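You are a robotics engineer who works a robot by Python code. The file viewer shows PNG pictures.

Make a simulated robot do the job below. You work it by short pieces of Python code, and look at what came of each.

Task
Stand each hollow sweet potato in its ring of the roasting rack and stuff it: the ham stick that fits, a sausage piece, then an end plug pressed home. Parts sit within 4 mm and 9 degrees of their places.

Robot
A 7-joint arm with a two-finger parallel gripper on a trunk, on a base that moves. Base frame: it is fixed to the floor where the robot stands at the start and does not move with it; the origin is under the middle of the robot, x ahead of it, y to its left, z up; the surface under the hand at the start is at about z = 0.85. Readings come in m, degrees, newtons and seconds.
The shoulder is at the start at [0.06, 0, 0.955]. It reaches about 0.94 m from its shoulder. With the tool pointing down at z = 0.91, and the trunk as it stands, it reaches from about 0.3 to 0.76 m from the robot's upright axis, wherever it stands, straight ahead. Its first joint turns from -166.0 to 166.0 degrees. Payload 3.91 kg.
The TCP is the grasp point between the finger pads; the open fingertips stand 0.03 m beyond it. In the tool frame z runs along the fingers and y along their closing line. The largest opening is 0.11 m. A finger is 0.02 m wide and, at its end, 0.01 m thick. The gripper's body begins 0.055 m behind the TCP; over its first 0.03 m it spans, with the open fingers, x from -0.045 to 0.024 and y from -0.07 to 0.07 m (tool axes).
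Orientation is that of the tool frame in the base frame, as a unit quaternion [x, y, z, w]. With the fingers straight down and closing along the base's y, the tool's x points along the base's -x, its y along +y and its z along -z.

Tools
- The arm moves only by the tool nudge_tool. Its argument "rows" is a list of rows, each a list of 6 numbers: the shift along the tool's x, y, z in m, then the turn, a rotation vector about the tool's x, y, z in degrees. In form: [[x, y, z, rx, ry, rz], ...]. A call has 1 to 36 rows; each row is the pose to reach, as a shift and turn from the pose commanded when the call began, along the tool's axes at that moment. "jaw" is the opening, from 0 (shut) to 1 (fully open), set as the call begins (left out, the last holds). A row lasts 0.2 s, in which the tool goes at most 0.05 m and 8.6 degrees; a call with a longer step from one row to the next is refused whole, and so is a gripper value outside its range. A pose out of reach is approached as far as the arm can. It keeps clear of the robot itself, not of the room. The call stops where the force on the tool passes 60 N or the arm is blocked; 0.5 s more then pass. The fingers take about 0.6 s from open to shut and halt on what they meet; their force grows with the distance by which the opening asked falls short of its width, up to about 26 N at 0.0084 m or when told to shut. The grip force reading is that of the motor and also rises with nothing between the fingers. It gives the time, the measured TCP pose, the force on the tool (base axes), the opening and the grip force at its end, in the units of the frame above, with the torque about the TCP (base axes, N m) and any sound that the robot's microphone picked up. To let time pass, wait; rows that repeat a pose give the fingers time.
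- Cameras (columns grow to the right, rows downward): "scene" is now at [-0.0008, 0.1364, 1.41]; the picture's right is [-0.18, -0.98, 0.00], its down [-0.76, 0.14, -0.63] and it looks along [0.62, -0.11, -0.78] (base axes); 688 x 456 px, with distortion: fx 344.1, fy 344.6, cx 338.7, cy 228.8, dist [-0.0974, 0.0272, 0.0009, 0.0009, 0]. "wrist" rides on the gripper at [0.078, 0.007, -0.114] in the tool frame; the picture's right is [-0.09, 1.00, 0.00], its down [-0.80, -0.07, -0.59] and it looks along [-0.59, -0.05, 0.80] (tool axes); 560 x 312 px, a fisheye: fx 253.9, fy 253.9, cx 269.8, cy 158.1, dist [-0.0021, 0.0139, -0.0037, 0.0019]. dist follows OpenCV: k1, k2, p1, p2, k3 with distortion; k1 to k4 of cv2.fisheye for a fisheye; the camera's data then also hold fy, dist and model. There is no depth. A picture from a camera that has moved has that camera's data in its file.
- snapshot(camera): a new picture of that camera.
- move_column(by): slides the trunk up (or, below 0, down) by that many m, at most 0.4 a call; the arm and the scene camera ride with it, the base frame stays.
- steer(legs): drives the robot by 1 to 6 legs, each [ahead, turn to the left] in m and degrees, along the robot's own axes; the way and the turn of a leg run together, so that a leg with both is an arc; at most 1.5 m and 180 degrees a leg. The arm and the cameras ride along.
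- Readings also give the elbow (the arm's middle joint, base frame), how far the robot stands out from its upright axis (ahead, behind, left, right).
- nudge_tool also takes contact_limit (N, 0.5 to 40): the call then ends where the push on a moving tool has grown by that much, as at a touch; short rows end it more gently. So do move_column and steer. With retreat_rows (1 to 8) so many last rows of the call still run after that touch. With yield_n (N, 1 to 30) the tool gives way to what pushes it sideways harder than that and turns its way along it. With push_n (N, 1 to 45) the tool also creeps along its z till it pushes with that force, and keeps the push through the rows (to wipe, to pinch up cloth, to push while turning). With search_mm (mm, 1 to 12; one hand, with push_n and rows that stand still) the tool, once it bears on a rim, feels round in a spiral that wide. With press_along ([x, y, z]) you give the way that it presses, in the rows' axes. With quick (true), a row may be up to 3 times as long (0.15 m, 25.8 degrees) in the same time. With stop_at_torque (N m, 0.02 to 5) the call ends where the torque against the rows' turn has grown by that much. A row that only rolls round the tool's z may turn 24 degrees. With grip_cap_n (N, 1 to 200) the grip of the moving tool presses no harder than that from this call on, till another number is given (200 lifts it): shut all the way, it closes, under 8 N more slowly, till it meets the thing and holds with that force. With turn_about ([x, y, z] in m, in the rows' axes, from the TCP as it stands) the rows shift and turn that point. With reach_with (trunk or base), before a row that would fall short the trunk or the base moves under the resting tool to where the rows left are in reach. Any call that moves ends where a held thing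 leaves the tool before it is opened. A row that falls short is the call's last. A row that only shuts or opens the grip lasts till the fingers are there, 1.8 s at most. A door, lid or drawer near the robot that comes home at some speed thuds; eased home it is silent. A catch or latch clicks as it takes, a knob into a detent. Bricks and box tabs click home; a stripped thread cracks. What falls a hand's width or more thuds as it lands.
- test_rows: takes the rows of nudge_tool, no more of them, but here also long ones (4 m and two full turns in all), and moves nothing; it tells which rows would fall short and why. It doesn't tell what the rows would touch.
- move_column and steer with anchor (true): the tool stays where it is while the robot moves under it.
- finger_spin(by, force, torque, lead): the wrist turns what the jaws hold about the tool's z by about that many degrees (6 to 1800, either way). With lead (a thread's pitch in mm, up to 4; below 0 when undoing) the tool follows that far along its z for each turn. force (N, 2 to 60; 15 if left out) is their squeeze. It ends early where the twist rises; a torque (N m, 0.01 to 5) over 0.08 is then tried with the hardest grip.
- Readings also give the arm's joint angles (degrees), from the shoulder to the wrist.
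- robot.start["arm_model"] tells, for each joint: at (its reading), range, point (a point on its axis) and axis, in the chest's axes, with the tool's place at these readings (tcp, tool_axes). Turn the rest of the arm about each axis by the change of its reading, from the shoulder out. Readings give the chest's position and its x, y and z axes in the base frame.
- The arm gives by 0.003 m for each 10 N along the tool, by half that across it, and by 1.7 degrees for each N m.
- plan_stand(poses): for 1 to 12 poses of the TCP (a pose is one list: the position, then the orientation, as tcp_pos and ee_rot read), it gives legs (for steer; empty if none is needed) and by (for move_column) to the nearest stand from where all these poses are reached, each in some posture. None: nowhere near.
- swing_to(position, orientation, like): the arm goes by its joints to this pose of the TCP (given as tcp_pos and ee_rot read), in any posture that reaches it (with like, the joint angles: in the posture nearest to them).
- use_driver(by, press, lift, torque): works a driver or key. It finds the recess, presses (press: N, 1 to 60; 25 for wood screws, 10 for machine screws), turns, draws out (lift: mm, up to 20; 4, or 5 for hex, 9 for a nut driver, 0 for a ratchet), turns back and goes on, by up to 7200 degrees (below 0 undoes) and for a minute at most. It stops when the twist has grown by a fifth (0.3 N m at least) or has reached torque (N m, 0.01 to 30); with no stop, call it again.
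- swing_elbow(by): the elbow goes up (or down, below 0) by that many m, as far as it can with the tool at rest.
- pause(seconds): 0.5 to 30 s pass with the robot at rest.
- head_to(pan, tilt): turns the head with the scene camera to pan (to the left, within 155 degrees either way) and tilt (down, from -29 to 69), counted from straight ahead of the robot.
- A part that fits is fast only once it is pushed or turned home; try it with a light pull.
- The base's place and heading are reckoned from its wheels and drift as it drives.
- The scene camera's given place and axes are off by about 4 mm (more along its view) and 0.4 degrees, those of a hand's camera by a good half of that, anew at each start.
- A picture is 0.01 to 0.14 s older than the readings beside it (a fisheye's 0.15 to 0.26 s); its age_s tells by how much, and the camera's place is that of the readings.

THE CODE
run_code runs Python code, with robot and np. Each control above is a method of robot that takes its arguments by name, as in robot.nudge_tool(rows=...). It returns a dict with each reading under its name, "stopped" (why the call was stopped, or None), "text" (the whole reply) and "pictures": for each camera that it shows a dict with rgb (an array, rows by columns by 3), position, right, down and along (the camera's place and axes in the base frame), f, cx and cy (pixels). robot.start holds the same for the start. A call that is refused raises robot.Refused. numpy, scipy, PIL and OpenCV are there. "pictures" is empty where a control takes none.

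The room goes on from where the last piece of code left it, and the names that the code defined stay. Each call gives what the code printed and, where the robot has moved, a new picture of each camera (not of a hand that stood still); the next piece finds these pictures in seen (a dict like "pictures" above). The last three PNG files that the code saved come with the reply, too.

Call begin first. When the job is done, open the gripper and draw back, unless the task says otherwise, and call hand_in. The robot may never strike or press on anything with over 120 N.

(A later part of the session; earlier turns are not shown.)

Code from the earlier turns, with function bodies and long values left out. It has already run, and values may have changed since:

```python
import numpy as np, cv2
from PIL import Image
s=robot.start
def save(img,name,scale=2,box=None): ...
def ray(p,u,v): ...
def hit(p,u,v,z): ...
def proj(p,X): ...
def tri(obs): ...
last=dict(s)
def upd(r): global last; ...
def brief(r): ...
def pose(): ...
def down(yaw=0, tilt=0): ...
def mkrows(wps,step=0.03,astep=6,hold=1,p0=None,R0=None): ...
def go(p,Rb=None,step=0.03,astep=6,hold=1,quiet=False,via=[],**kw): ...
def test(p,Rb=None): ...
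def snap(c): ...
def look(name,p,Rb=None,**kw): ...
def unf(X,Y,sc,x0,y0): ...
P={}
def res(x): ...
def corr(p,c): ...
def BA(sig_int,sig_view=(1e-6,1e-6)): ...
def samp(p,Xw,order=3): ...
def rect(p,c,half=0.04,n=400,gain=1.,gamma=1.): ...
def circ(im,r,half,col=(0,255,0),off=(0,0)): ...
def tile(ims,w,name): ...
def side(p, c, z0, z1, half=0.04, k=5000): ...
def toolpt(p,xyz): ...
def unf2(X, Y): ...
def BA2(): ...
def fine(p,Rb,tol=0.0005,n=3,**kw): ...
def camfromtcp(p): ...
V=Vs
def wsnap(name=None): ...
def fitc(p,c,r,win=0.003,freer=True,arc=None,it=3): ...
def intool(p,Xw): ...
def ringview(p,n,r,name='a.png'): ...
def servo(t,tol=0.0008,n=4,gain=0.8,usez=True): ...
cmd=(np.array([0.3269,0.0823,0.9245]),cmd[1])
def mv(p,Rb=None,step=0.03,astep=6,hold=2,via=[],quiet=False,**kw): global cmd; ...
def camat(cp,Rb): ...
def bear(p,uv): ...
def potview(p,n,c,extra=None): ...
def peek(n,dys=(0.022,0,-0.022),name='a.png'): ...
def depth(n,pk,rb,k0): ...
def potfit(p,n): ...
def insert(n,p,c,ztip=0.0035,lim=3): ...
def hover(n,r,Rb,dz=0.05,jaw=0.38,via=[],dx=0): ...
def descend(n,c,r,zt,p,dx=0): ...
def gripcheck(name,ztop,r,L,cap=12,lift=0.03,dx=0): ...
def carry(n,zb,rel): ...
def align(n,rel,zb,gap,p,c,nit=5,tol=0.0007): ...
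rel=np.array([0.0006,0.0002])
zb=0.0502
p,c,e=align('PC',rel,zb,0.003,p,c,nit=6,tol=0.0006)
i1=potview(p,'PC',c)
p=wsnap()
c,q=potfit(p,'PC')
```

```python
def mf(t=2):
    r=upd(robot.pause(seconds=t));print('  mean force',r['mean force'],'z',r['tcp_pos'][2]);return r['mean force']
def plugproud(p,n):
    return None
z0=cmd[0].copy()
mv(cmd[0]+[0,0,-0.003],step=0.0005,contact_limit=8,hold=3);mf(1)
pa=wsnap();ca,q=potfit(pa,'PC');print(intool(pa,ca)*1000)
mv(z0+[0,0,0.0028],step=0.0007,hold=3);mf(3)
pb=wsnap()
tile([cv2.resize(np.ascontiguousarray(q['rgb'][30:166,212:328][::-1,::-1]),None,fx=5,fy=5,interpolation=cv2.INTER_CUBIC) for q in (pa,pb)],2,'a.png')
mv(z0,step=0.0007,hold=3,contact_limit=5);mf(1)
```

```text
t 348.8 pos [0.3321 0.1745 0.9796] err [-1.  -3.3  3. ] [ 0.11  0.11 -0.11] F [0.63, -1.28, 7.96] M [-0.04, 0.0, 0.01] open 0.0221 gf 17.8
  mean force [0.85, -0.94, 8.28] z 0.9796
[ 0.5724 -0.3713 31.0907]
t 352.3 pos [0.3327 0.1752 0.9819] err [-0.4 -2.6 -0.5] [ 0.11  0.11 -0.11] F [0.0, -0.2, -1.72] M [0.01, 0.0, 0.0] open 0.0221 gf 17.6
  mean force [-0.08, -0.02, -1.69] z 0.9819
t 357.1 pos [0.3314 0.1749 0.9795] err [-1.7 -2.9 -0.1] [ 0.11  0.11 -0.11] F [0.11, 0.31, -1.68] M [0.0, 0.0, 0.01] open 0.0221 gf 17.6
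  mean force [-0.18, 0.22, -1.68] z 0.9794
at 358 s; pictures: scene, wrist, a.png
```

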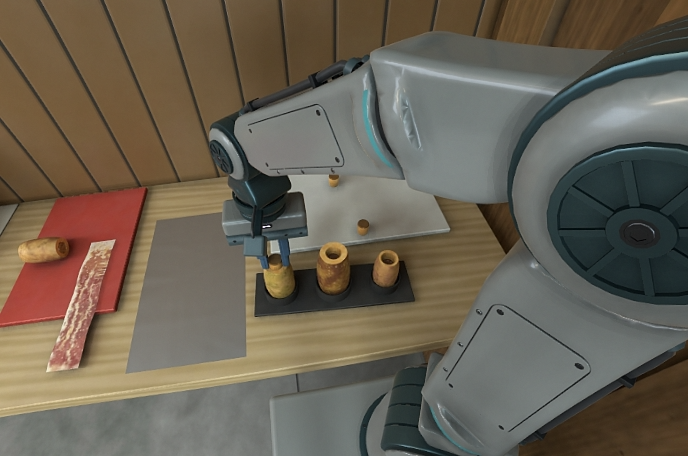

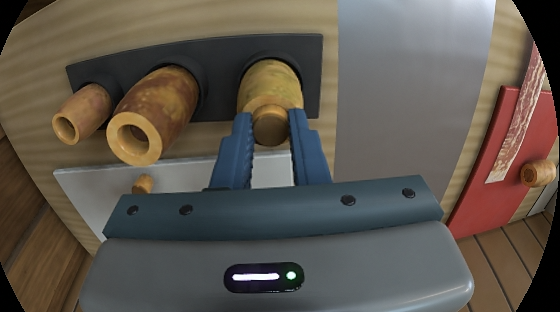

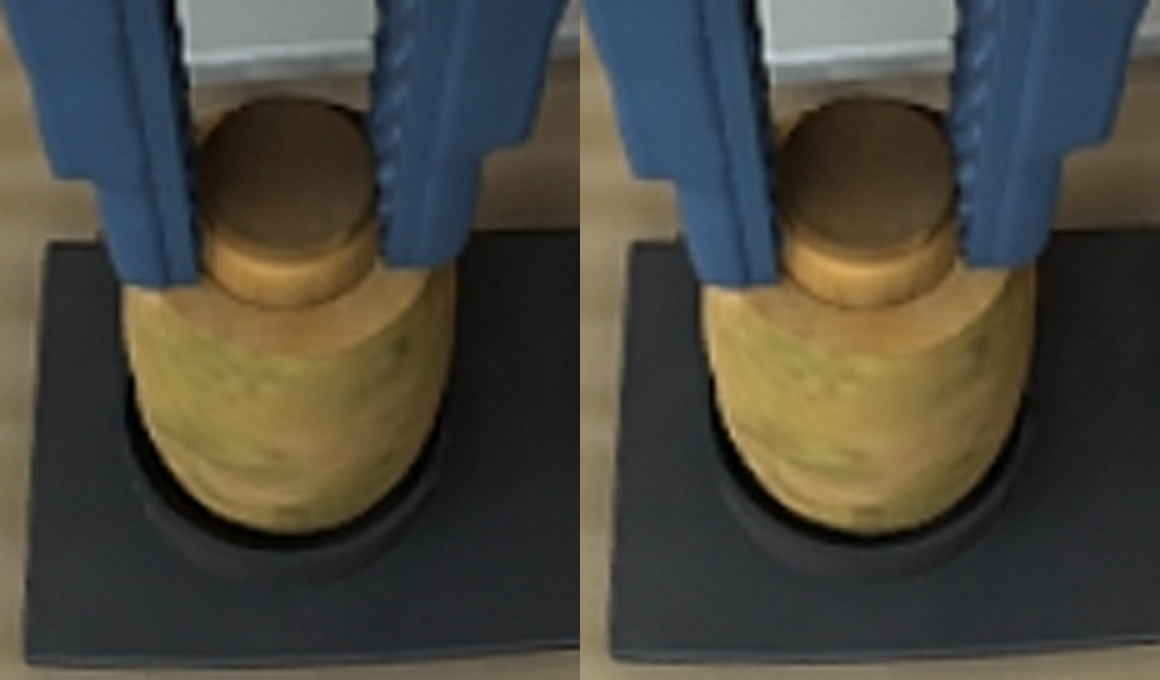

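```python
def setdown():
    for i in range(5):
        mv(cmd[0]+[0,0,-0.0005],hold=5,quiet=True);f=last['mean force'];print('  F',f)
        if f[2]>-0.4: break
setdown()
mv(cmd[0],jaw=0.36,hold=5)
mv(cmd[0]+[0,0,0.045],step=0.01,hold=2)
p=wsnap();save(p['rgb'][::-1,::-1],'c.png',5,(220,150,480,300))
P['G2'][2]=0.886
p,c,r_=hover('G2',0.0117,down(0),via=[([0.45,0.12,1.02],down(0))],jaw=0.40)
i1=circ(rect(p,c,0.03,480,gain=1.3),r_,0.03)
assert np.linalg.norm(c-P['G2'])<0.004
p,c=descend('G2',c,0.0117,0.886+0.022,p)
tile([i1,circ(rect(p,c,0.03,480,gain=1.3),0.0117,0.03)],2,'b.png')
p,zt=gripcheck('a.png',0.8858,0.0115,0.0285,cap=20)
```

```text
F [-0.12, 0.09, -0.83]
  F [-0.05, -0.74, 0.23]
t 362.3 pos [0.3317 0.1772 0.9788] err [-1.4 -0.6  0.2] [ 0.11  0.11 -0.11] F [-0.05, -0.14, 0.3] M [0.0, -0.01, 0.01] open 0.0402 gf 0.1
t 363.8 pos [0.3315 0.1765 1.0232] err [-1.6 -1.3 -0.4] [ 0.11  0.11 -0.11] F [-0.07, -0.02, 0.38] M [-0.01, 0.03, -0.02] open 0.0402 gf 0.1
t 366.9 pos [0.5942 0.0354 0.9386] err [-3.  -2.3  1.6] [ 0.11  0.11 -0.11] F [0.27, 0.02, 0.11] M [0.0, 0.0, 0.02] open 0.0442 gf 0.1
G2 fit [0.5962 0.0348 0.886 ] 11.66 0.07 shift [ 1.  -0.9  0. ] tcp [0.5947 0.0361 0.9381] [0.644, 0.25, 0.258, 0.258]
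t 368.9 pos [0.5962 0.0337 0.9059] err [-2.5 -2.7 -1. ] [ 0.11  0.11 -0.11] F [-0.06, -0.03, -0.14] M [0.01, 0.02, 0.0] open 0.0442 gf 0.0
 at [0.596  0.0336 0.9059] part [0.5961 0.0353 0.886 ] 11.63 0.13 e [0.1 1.7 2.1]
 at [0.5976 0.0352 0.9081] part [0.5977 0.0353 0.886 ] 11.69 0.07 e [ 0.1  0.1 -0.1]
t 372.2 pos [0.5969 0.0343 0.9076] err [-1.9 -3.3 -0.8] [ 0.11  0.11 -0.11] F [-0.09, 0.34, 0.28] M [-0.01, -0.05, -0.01] open 0.0224 gf 18.0
t 373.7 pos [0.596  0.0349 0.9379] err [-2.8 -2.7 -0.5] [ 0.11  0.11 -0.11] F [-0.1, 0.02, 0.07] M [0.02, -0.02, 0.0] open 0.0224 gf 17.7
top below tcp 0.022196210318879528 bottom below tcp 0.050696210318879525 cam rel [-0.0774  0.0062  0.114 ]
at 374 s; pictures: scene, wrist, c.png, b.png, a.png
```

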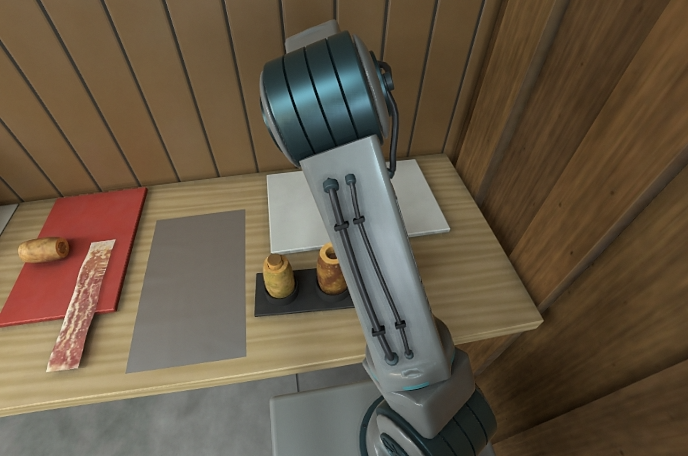

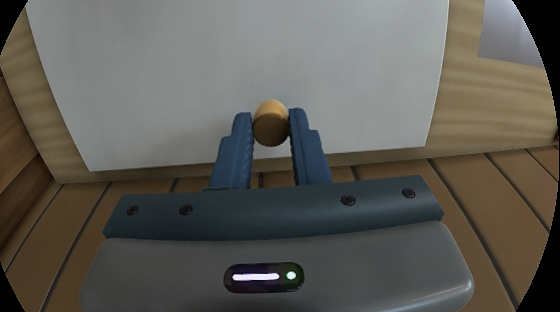

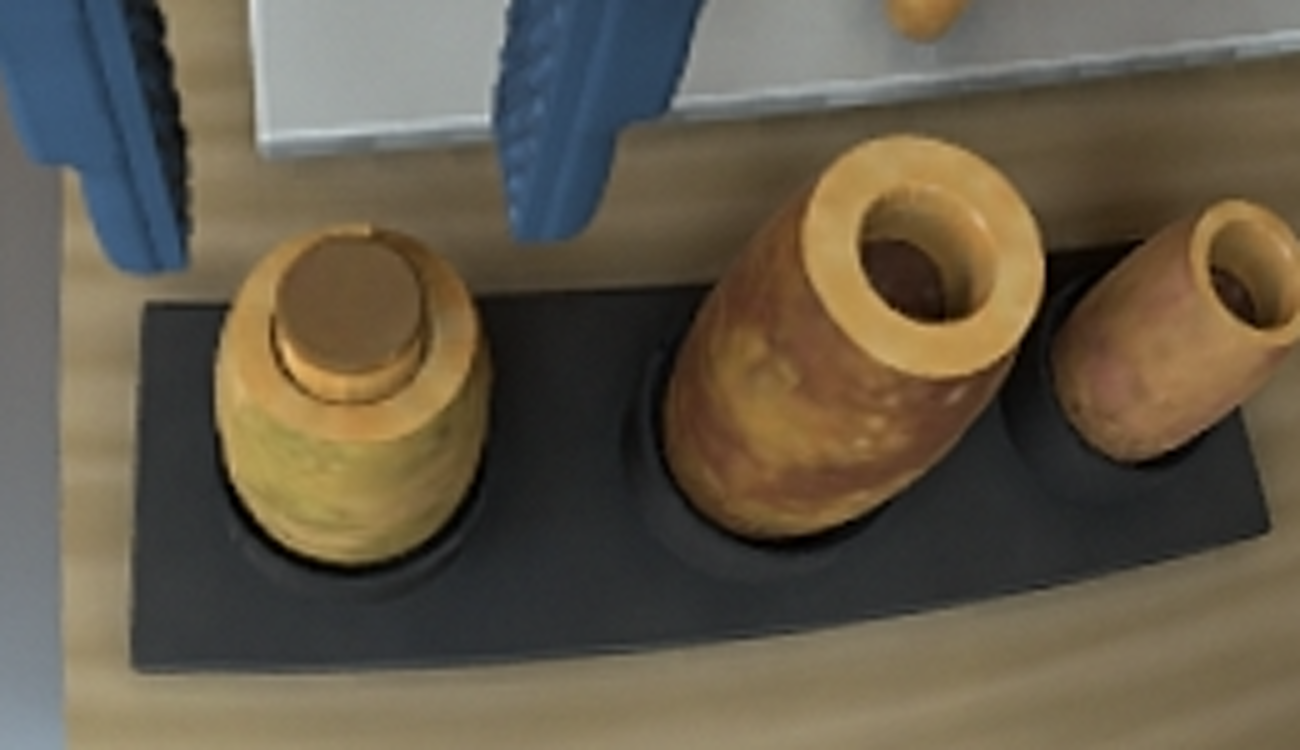

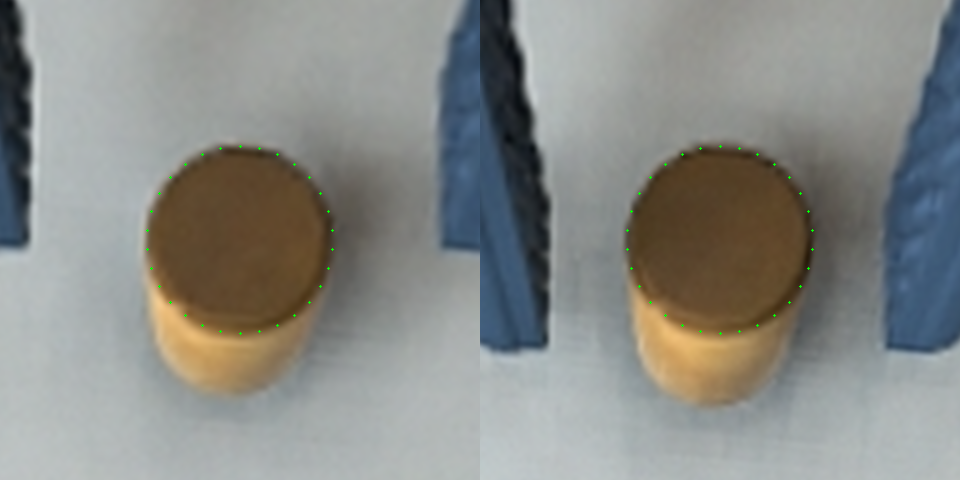

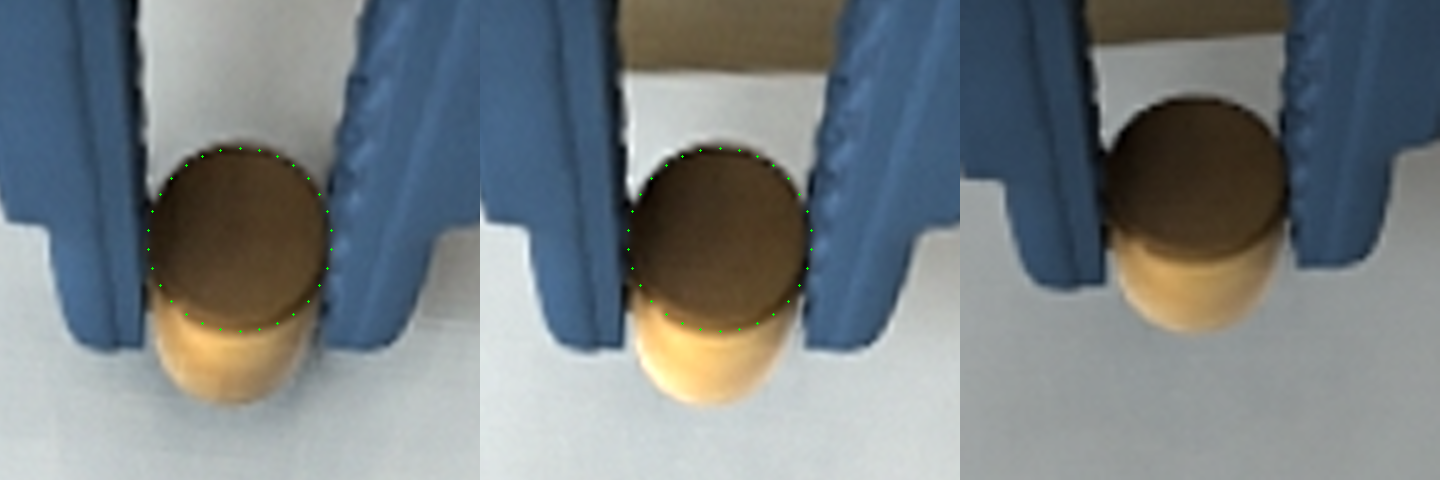

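```python
rel=np.array([0.0007,0.0003]);zb=0.0503
p,c=carry('PA',zb,rel)
assert np.linalg.norm(c-P['PA'])<0.004
p,c,e=align('PA',rel,zb,0.003,p,c,nit=6,tol=0.0006);i1=potview(p,'PA',c)
if np.abs(e[:2]).max()<0.001:
    p,c=insert('PA',p,c,ztip=0.004,lim=4)
    print('depth of plug foot',(c[2]-(p['tcp'][0][2]-zb))*1000)
    if not last['stopped']:
        mv(cmd[0]+[0,0,-0.008],step=0.0005,contact_limit=8,hold=2)
        p=wsnap();c,q=potfit(p,'PA');print('tcp',p['tcp'][0],'tips over rim',(p['tcp'][0][2]-0.03-c[2])*1000)
tile([i1,potview(p,'PA',c)],2,'a.png')
```

```text
t 377.7 pos [0.3288 0.0804 1.0239] err [-0.2 -2.   0.1] [ 0.11  0.23 -0.23] F [0.06, 0.14, -0.05] M [-0.01, -0.02, 0.03] open 0.0224 gf 17.9
[0.3279 0.0807 0.9595] 0.12193865508062021 [ -0.764    0.7317 -64.1421]
 e [ -1.5   0.4 -10.8] c [0.3279 0.0807 0.9595] tcp [0.3287 0.08   1.0236]
 e [-0.5  1.4  1.4] c [0.3277 0.0796 0.9595] tcp [0.3275 0.0779 1.0114]
 e [ 0.2 -0.4  1.4] c [0.328  0.0803 0.9595] tcp [0.3271 0.0804 1.0114]
t 382.9 pos [0.3269 0.0812 0.9941] err [-0.7 -2.5 -0.9] [ 0.    0.23 -0.11] F [0.18, -0.73, -0.24] M [-0.01, 0.0, -0.02] open 0.0224 gf 17.4
   fits differ [0.  1.2 0. ] 0.14 0.14
[0.3281 0.081  0.9595] [-1.2647 -0.2062 34.7704]
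depth of plug foot 15.52521445763766
t 385.8 pos [0.3266 0.0816 0.993 ] err [-1.  -2.1  6. ] [ 0.    0.23 -0.11] F [0.4, -2.2, 1.9] M [-0.05, -0.04, -0.01] open 0.0224 gf 17.4
   >> heard: snap
   >> stopped in row 12: the force on the tool changed by as much as was asked; the commanded pose now lies on the row's line, as far along as the tool got
   fits differ [0.3 1.2 0. ] 0.24 0.15
tcp [0.327  0.0811 0.9931] tips over rim 3.596605164168265
at 386 s; pictures: scene, wrist, a.png
```

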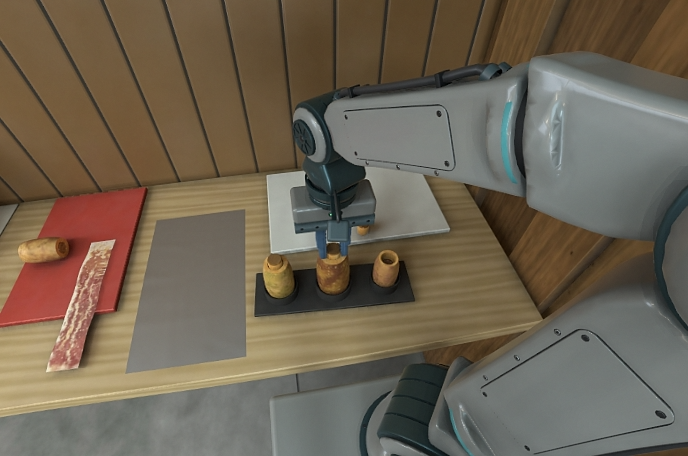

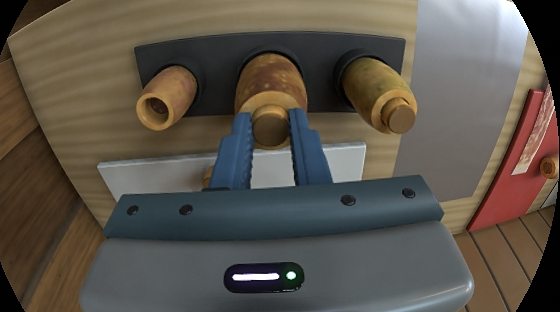

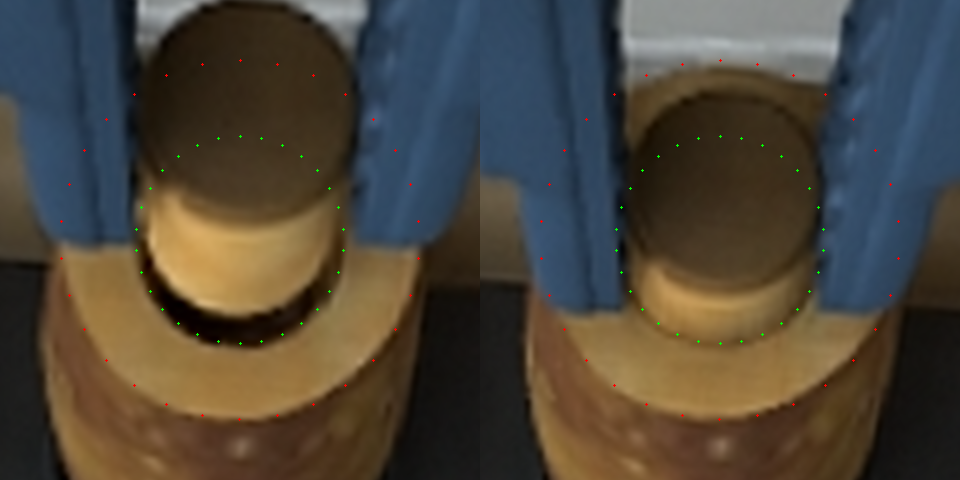

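```python
def presspull(name):
    z0=cmd[0].copy()
    mv(cmd[0]+[0,-0.0005,-0.003],step=0.0005,contact_limit=8,hold=3);mf(1)
    pa=wsnap()
    mv(z0+[0,-0.0005,0.0025],step=0.0007,hold=3);mf(3)
    pb=wsnap()
    tile([cv2.resize(np.ascontiguousarray(q['rgb'][30:166,212:328][::-1,::-1]),None,fx=5,fy=5,interpolation=cv2.INTER_CUBIC) for q in (pa,pb)],2,name)
    mv(z0+[0,-0.0005,0],step=0.0007,hold=3,contact_limit=5)
    setdown()
presspull('c.png')
mv(cmd[0],jaw=0.36,hold=5)
mv(cmd[0]+[0,0,0.04],step=0.01,hold=2)
P['G3'][2]=0.8855
p,c,r_=hover('G3',0.0117,down(0),via=[([0.445,0.01,1.02],down(0))],jaw=0.40)
i1=circ(rect(p,c,0.03,480,gain=1.3),r_,0.03)
assert np.linalg.norm(c-P['G3'])<0.004
p,c=descend('G3',c,0.0117,0.886+0.022,p)
tile([i1,circ(rect(p,c,0.03,480,gain=1.3),0.0117,0.03)],2,'b.png')
p,zt=gripcheck('a.png',0.8855,0.0115,0.0285,cap=20)
```

```text
t 387.9 pos [0.3266 0.0815 0.993 ] err [-1.  -1.7  3. ] [ 0.11  0.23 -0.11] F [0.85, -1.21, 8.77] M [0.0, 0.04, 0.0] open 0.0224 gf 17.8
  mean force [0.28, -0.59, 8.37] z 0.993
t 391.2 pos [0.3268 0.0812 0.9953] err [-0.8 -2.  -0.2] [ 0.11  0.23 -0.11] F [0.06, -0.06, -2.4] M [0.01, 0.01, -0.01] open 0.0224 gf 17.7
  mean force [0.07, -0.03, -2.3] z 0.9952
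t 395.8 pos [0.3272 0.0815 0.9936] err [-0.4 -1.7  0.6] [ 0.11  0.23 -0.11] F [0.24, -0.17, 2.84] M [0.0, 0.03, 0.01] open 0.0224 gf 17.8
  F [0.32, -0.06, 2.94]
t 398.7 pos [0.3265 0.0806 0.9923] err [-1.1 -2.6 -0.2] [ 0.11  0.11 -0.11] F [-0.1, 0.11, 0.18] M [0.01, -0.01, -0.01] open 0.0393 gf 0.1
t 400.0 pos [0.3255 0.0801 1.0349] err [-2.1 -3.1  2.4] [ 0.11  0.11 -0.23] F [0.25, 0.11, -0.09] M [0.03, -0.01, -0.01] open 0.0393 gf 0.2
t 402.3 pos [ 0.4421 -0.0009  0.9354] err [-2.9 -3.1 -1.1] [ 0.11  0.11 -0.23] F [0.23, -0.03, -0.4] M [-0.02, 0.03, -0.01] open 0.0446 gf 0.1
G3 fit [ 0.443  -0.0003  0.8855] 11.01 0.1 shift [-0.1 -0.4  0. ] tcp [ 0.4422 -0.0004  0.935 ] [0.493, 0.25, 0.258, 0.258]
t 404.1 pos [ 0.4445 -0.0014  0.9088] err [-1.3 -3.6 -0.7] [ 0.11  0.11 -0.23] F [0.21, 0.34, 0.16] M [0.0, 0.0, 0.02] open 0.0446 gf 0.1
 at [ 0.4443 -0.0015  0.9098] part [0.4437 0.0001 0.8855] 11.22 0.17 e [-0.6  1.5 -1.8]
 at [ 0.4439 -0.0003  0.9084] part [ 0.4433 -0.0002  0.8855] 11.15 0.2 e [-0.7  0.1 -0.4]
t 407.4 pos [0.4435 0.0001 0.9079] err [-1.9 -3.2 -0.3] [ 0.11  0.11 -0.23] F [-0.15, -0.07, 0.18] M [0.01, 0.02, 0.01] open 0.0224 gf 17.6
t 408.9 pos [0.4428 0.0005 0.9371] err [-2.6 -2.8 -1.1] [ 0.11  0.11 -0.11] F [0.09, -0.03, 0.27] M [0.02, 0.04, 0.02] open 0.0224 gf 17.2
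top below tcp 0.02274463238169122 bottom below tcp 0.05124463238169122 cam rel [-0.0776  0.0063  0.1138]
at 409 s; pictures: scene, wrist, c.png, b.png, a.png
```

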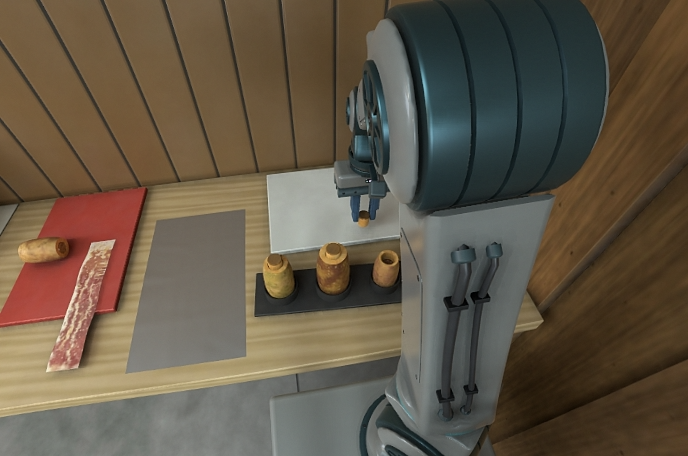

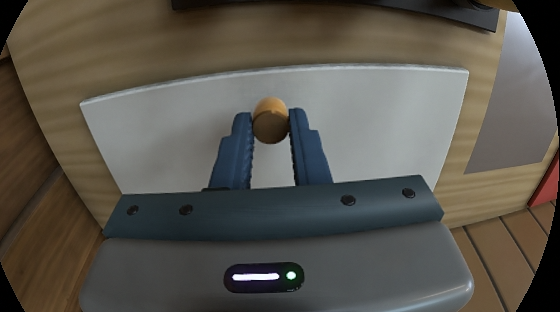

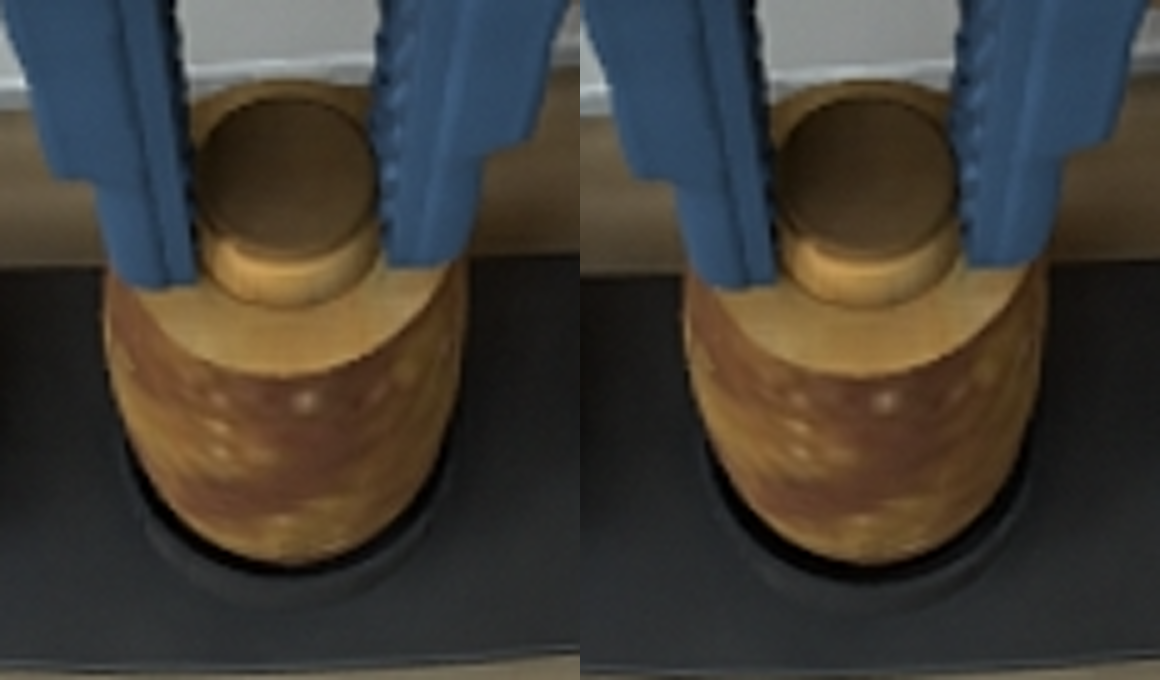

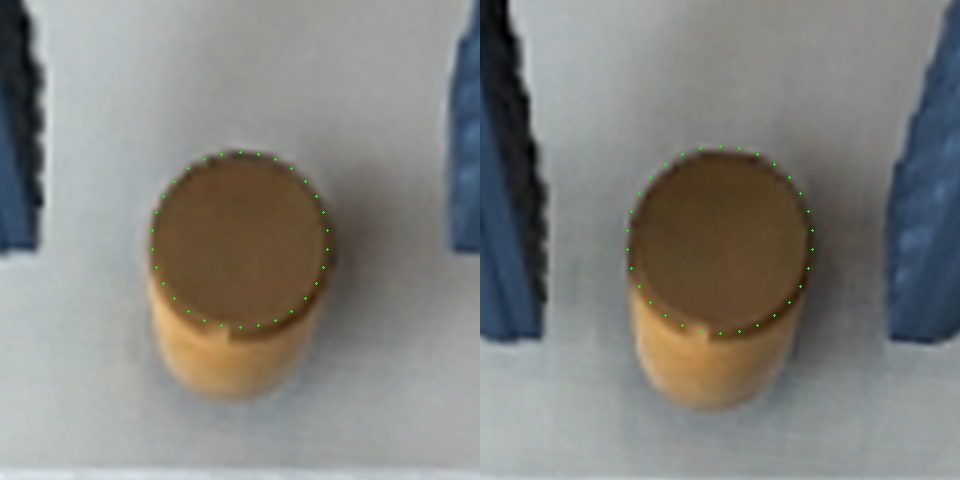

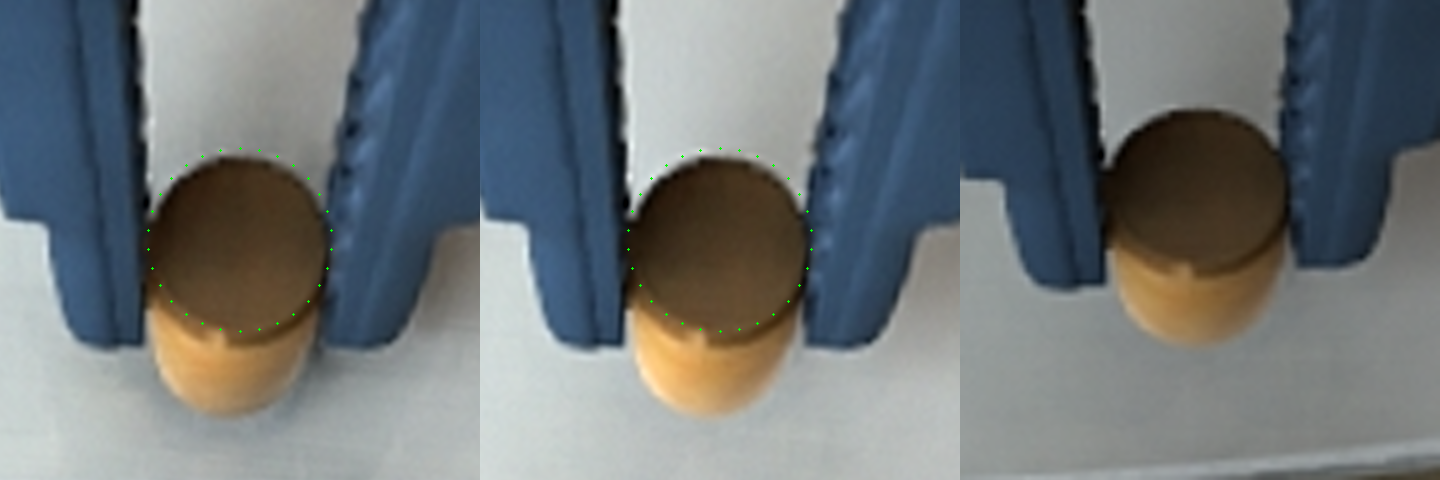

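```python
rel=np.array([-0.0005,0.0003]);zb=0.0512
p,c=carry('PB',zb,rel)
assert np.linalg.norm(c-P['PB'])<0.004
p,c,e=align('PB',rel,zb,0.003,p,c,nit=6,tol=0.0006);i1=potview(p,'PB',c)
if np.abs(e[:2]).max()<0.0011:
    p,c=insert('PB',p,c,ztip=0.006,lim=4)
    print('depth of plug foot',(c[2]-(p['tcp'][0][2]-zb))*1000)
    if not last['stopped']:
        mv(cmd[0]+[0,0,-0.008],step=0.0005,contact_limit=8,hold=2)
        p=wsnap();c,q=potfit(p,'PB');print('tcp',p['tcp'][0],'tips over rim',(p['tcp'][0][2]-0.03-c[2])*1000)
tile([i1,potview(p,'PB',c)],2,'a.png')
```

```text
t 412.3 pos [ 0.3218 -0.0152  0.9984] err [-1.1 -3.1 -0.3] [ 0.11  0.11 -0.23] F [0.44, -0.12, -0.14] M [-0.01, 0.01, -0.01] open 0.0224 gf 17.8
[ 0.3203 -0.0141  0.9335] 0.11443159230743101 [ -1.1107   0.9013 -64.0996]
 e [-0.6  0.6 -9.9] c [ 0.3203 -0.0141  0.9335] tcp [ 0.3215 -0.015   0.9976]
 e [ 0.2 -0.6 -1.1] c [ 0.321  -0.0138  0.9335] tcp [ 0.3213 -0.0135  0.9888]
t 416.8 pos [ 0.3201 -0.014   0.9698] err [-2.3 -2.4  0.3] [ 0.11  0.11 -0.23] F [-0.03, -0.06, -0.08] M [-0.02, -0.04, 0.02] open 0.0224 gf 17.3
[ 0.3191 -0.0141  0.9335] [ 1.0219 -0.095  36.5216]
depth of plug foot 14.679578853233233
t 420.5 pos [ 0.321  -0.0134  0.966 ] err [-1.4 -1.8  4.5] [ 0.    0.11 -0.11] F [1.1, 0.1, 1.1] M [-0.02, -0.04, -0.01] open 0.0224 gf 17.0
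   >> heard: snap
   >> stopped in row 16: the force on the tool changed by as much as was asked; the commanded pose now lies on the row's line, as far along as the tool got
tcp [ 0.3217 -0.0142  0.966 ] tips over rim 2.4585828803985743
at 420 s; pictures: scene, wrist, a.png
```

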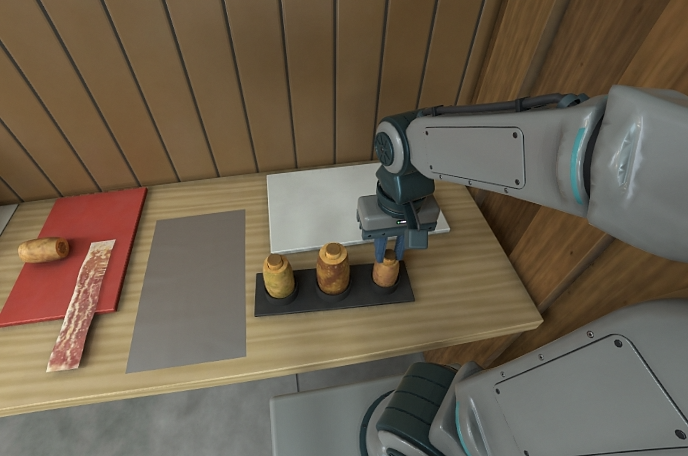

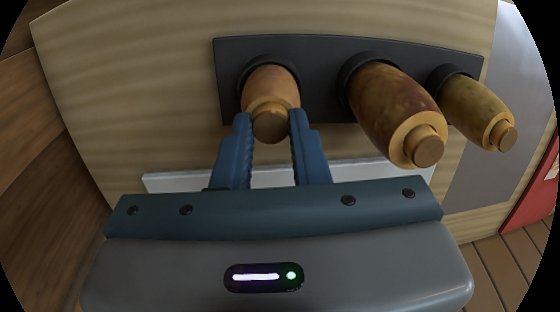

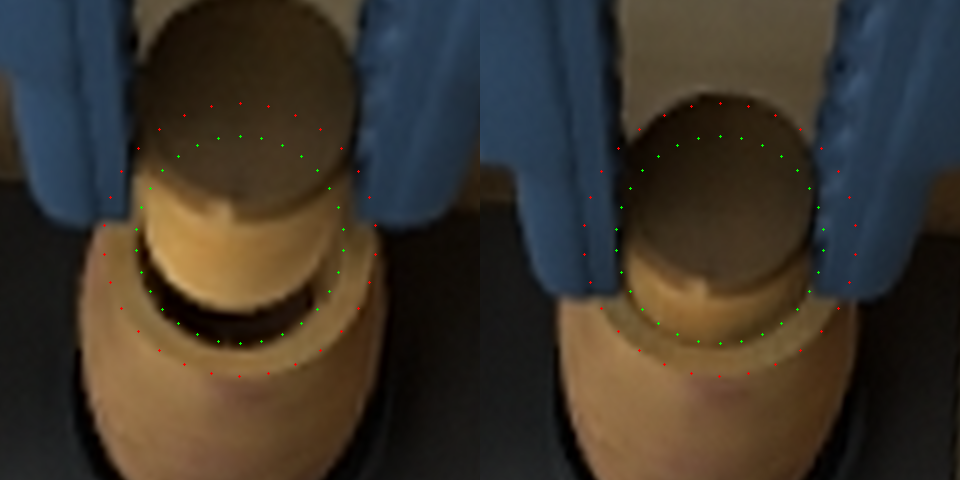

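```python
z0=cmd[0].copy()
mv(cmd[0]+[0,0,-0.003],step=0.0005,contact_limit=8,hold=3);mf(1)
mv(z0+[0,0,0.0025],step=0.0007,hold=3);mf(3)
mv(z0+[0,0,0.0004],step=0.0007,hold=3,contact_limit=5)
setdown()
mv(cmd[0],jaw=0.36,hold=5)
mv(cmd[0]+[0,0,0.075],step=0.012,hold=2)
mv([0.345,0.08,1.05],down(0),jaw=1.0,hold=3)
f1=wsnap('f1')
save(f1['rgb'][::-1,::-1],'a.png',5,(140,170,440,312))
ims=[]
for n,rn in [('PC','R1'),('PA','R2'),('PB','R3')]:
    mv(camat([P[n][0]+0.002,P[n][1]+0.002,1.155],down(0,-10)),down(0,-10),hold=3,quiet=True)
    p=wsnap('f'+n)
    ct,rt,q=fitc(p,P[n]+[0,0,0.0105],0.0113,win=0.003);print(n,'plug top',ct,round(rt*1000,1),'minus ring',((ct-P[rn])[:2]*1000).round(1))
    ims.append(rect(p,np.r_[ct[:2],0.875],0.05,450,gain=1.6,gamma=0.6))
tile(ims,3,'b.png')
```

```text
t 422.2 pos [ 0.3204 -0.0147  0.9657] err [-2.  -3.1  2.7] [ 0.11  0.11 -0.23] F [0.7, 0.6, 0.5] M [0.01, -0.04, 0.05] open 0.0224 gf 17.7
   >> stopped in row 6: the force on the tool changed by as much as was asked; the commanded pose now lies on the row's line, as far along as the tool got
  mean force [0.38, -0.06, 0.29] z 0.9657
t 424.6 pos [ 0.3207 -0.0135  0.9681] err [-1.7 -1.9 -0.4] [ 0.11  0.11 -0.23] F [0.06, 0.2, -1.38] M [-0.01, -0.02, 0.03] open 0.0224 gf 17.8
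  mean force [-0.05, -0.07, -1.07] z 0.968
t 429.0 pos [ 0.3211 -0.0139  0.9674] err [-1.3 -2.3  1. ] [ 0.11  0.11 -0.11] F [-0.18, 0.05, -1.23] M [0.04, 0.0, -0.02] open 0.0224 gf 17.3
  F [0.25, 0.04, -0.83]
  F [-0.03, 0.02, -1.24]
  F [0.31, 0.33, -0.09]
t 434.5 pos [ 0.32   -0.0133  0.9657] err [-2.4 -1.7  0.8] [ 0.11  0.11 -0.23] F [0.1, -0.11, 0.17] M [0.02, 0.02, -0.01] open 0.0393 gf 0.1
t 436.4 pos [ 0.3205 -0.0145  1.0421] err [-1.9 -2.9  2.2] [ 0.11  0.11 -0.23] F [0.03, 0.34, 0.37] M [-0.02, -0.02, 0.0] open 0.0393 gf 0.0
t 437.9 pos [0.3416 0.0774 1.05  ] err [-3.4 -2.6  0. ] [ 0.    0.11 -0.11] F [-0.05, 0.22, -0.22] M [0.01, 0.04, -0.01] open 0.1102 gf 0.0
PC plug top [0.331  0.1766 0.9585] 12.3 minus ring [-1.2  1.8]
PA plug top [0.3256 0.082  0.97  ] 12.0 minus ring [-1.3  0.9]
PB plug top [ 0.3198 -0.0127  0.944 ] 12.0 minus ring [-1.6  1.5]
at 443 s; pictures: scene, wrist, a.png, b.png
```

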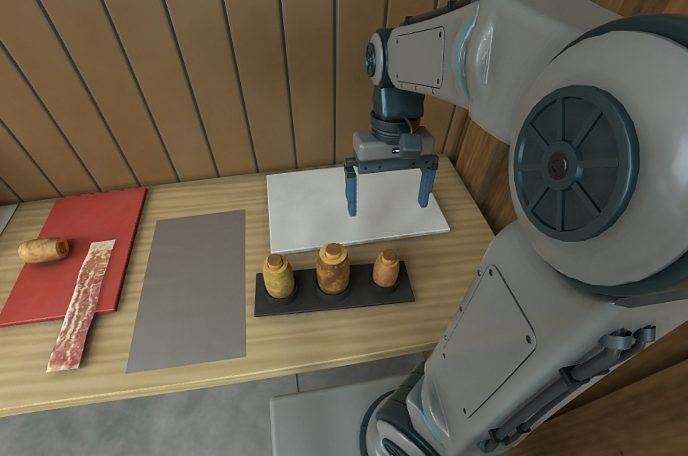

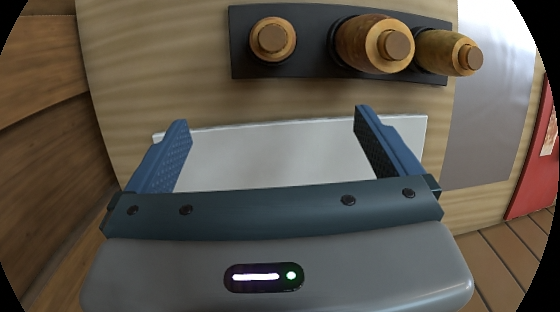

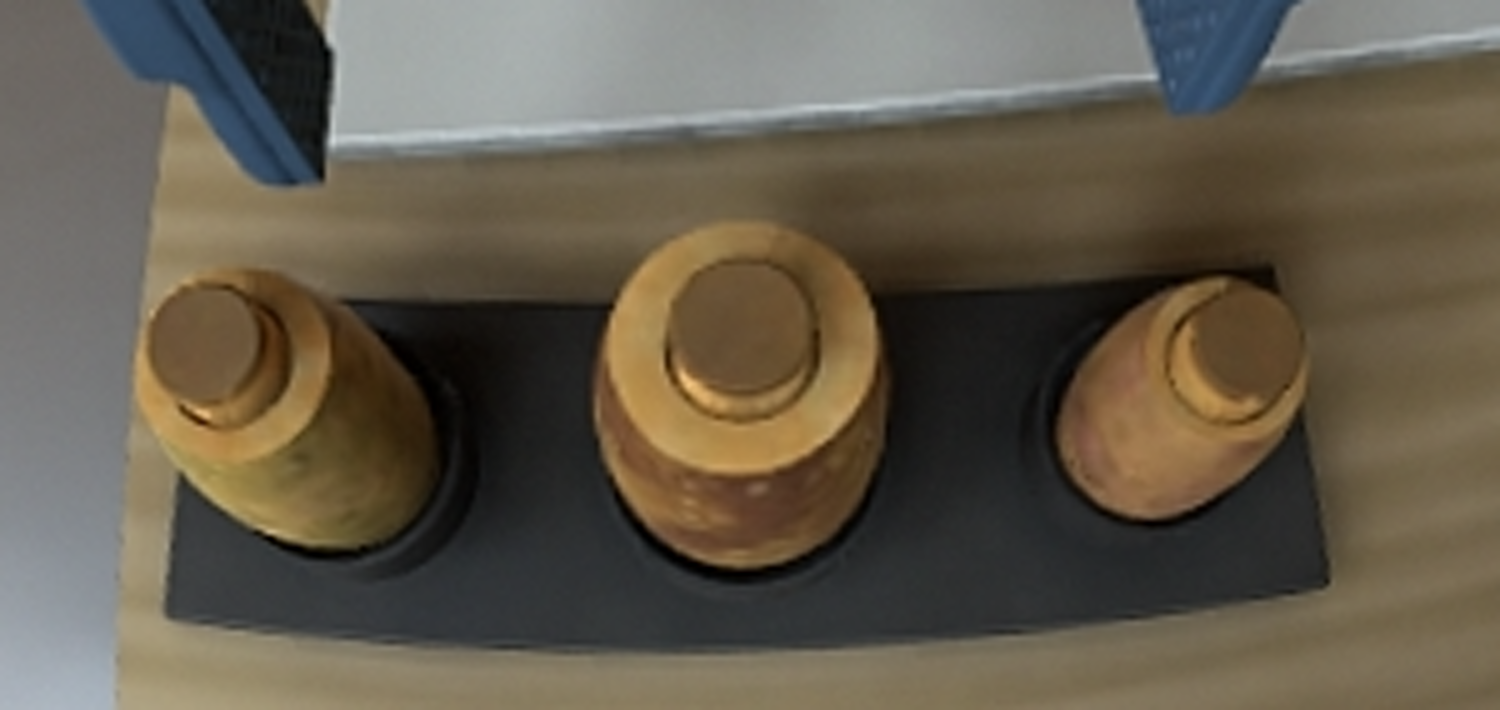

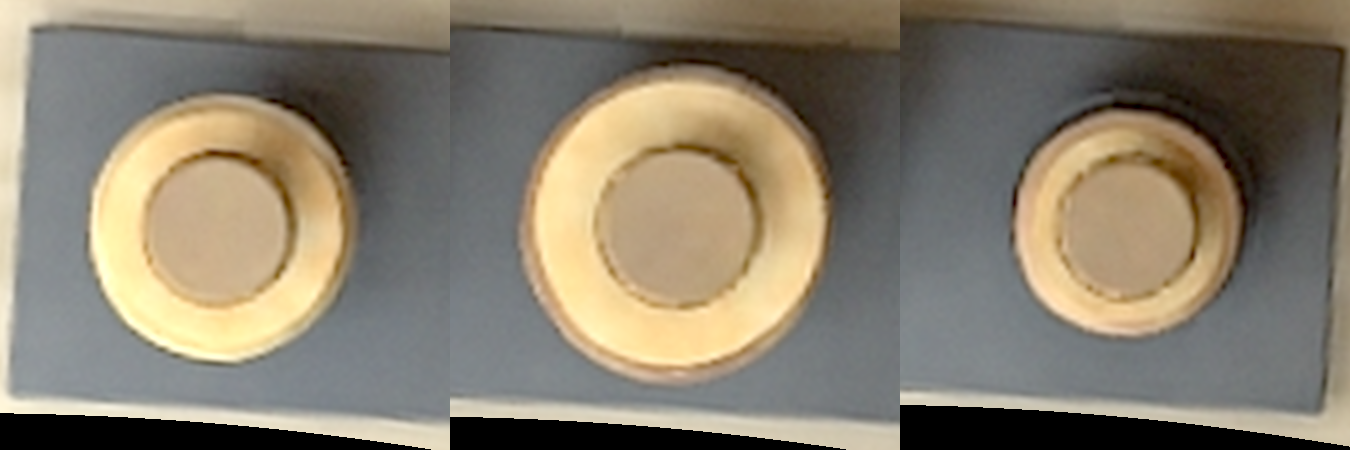

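```python
mv([0.36,0.0,1.12],down(0),hold=1,quiet=True)
mv([0.2614,0.3177,1.1243],down(0),hold=3)
r=upd(robot.pause(seconds=3));brief(r)
w=snap('wrist')
Image.fromarray(np.vstack([cv2.resize(x[0:210],None,fx=2.5,fy=2.5,interpolation=cv2.INTER_CUBIC) for x in (s['pictures']['wrist']['rgb'],w['rgb'])])).save('a.png')
sc2=snap('scene');save(sc2['rgb'],'b.png',6,(240,225,430,330))
save(V['w10']['rgb'][::-1,::-1],'c.png',8,(0,120,70,180))
```

```text
t 447.0 pos [0.261  0.3158 1.1248] err [-0.4 -1.9  0.5] [-0.11  0.23 -0.11] F [0.25, 0.21, 0.08] M [-0.01, -0.01, 0.02] open 0.1102 gf 0.2
t 450.0 pos [0.2609, 0.3162, 1.1247] rot [0.001, 1.0, -0.001, -0.002] F [-0.8, 0.3, -0.4] M [0.02, -0.02, 0.01] open 0.1102 gf 0.1 stop None
at 450 s; pictures: scene, wrist, a.png, b.png, c.png
```

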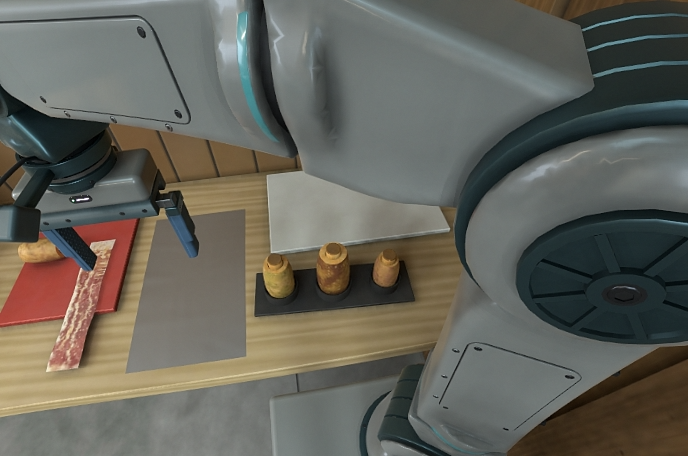

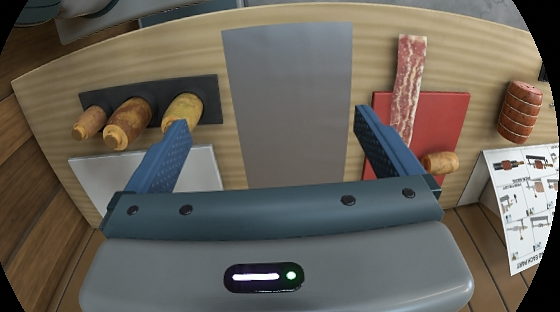

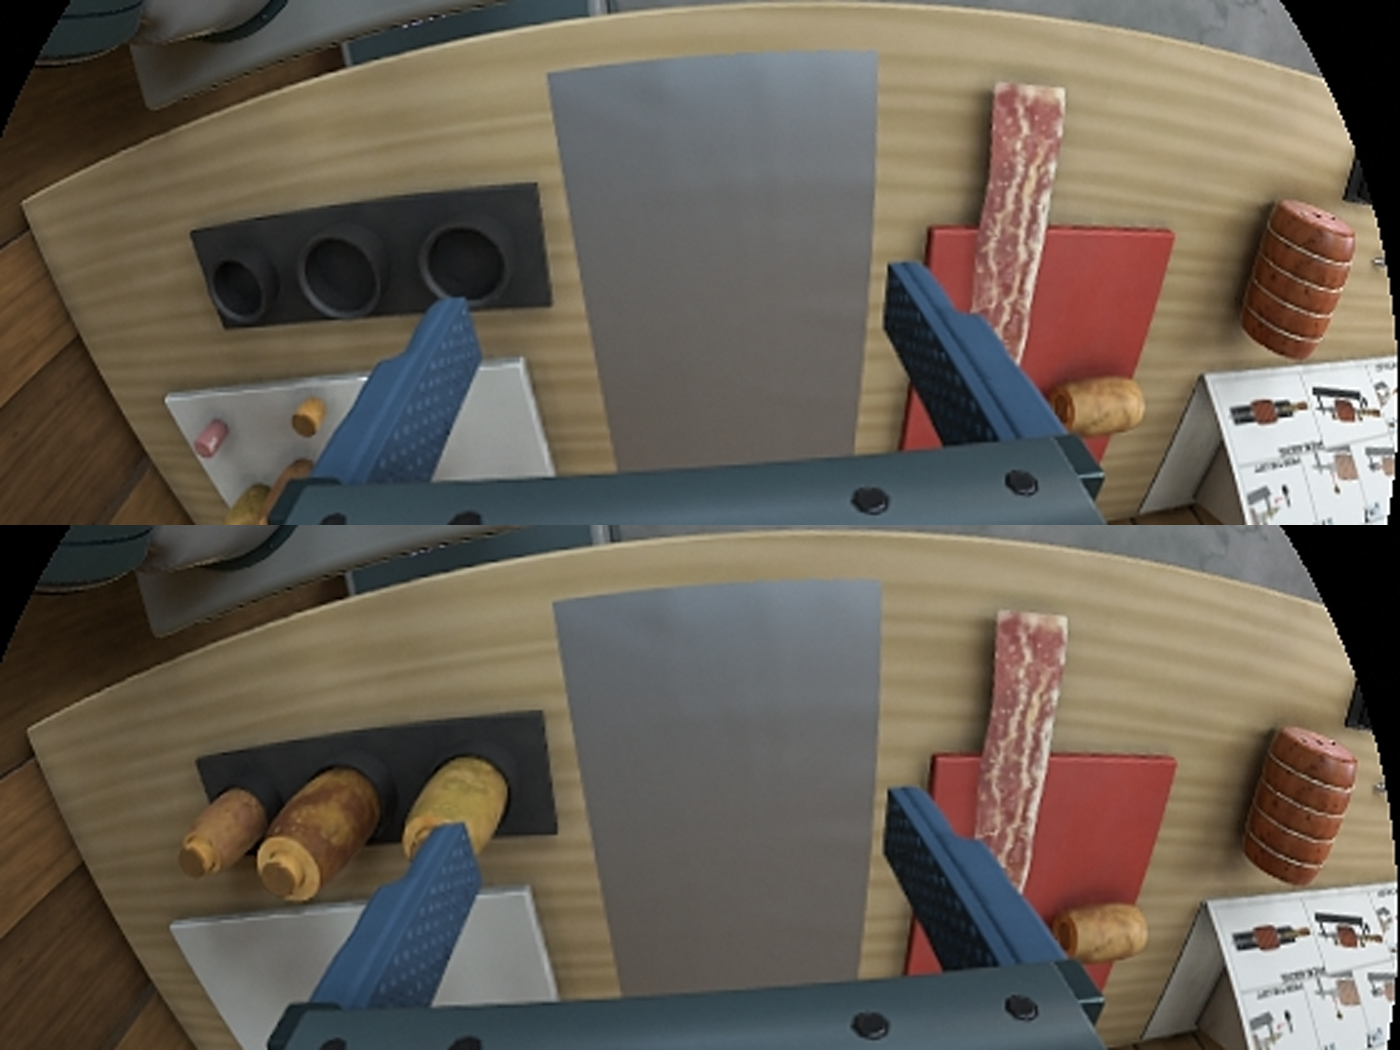

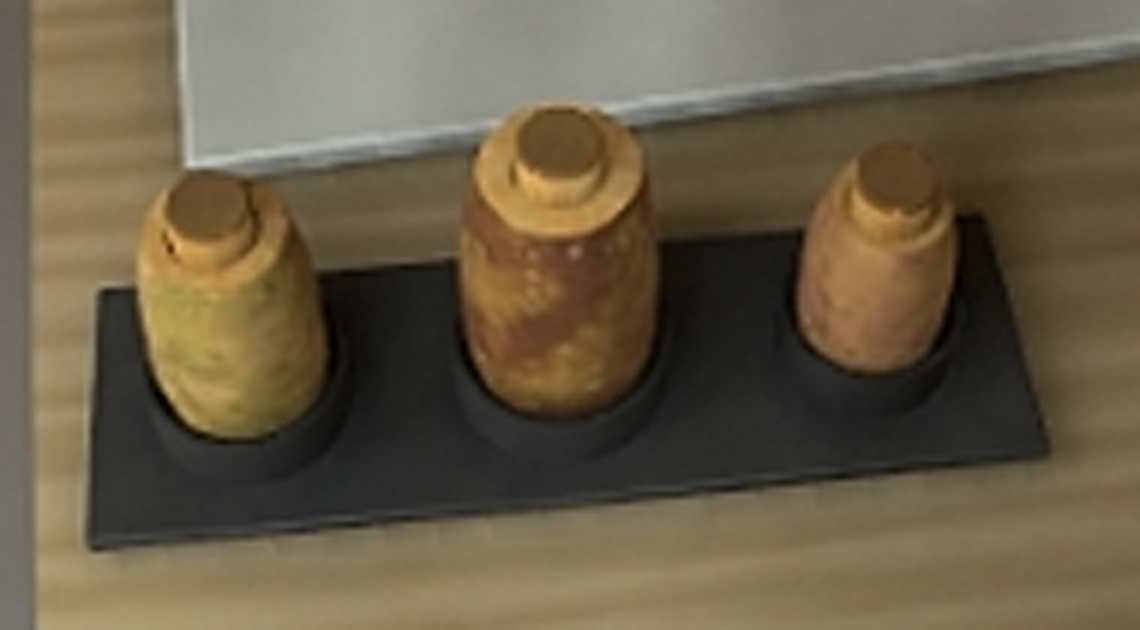

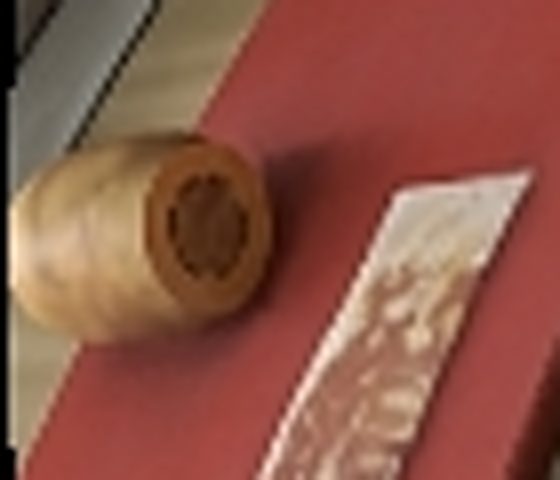

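Request:
hand_in()

```text
Handed in.
```

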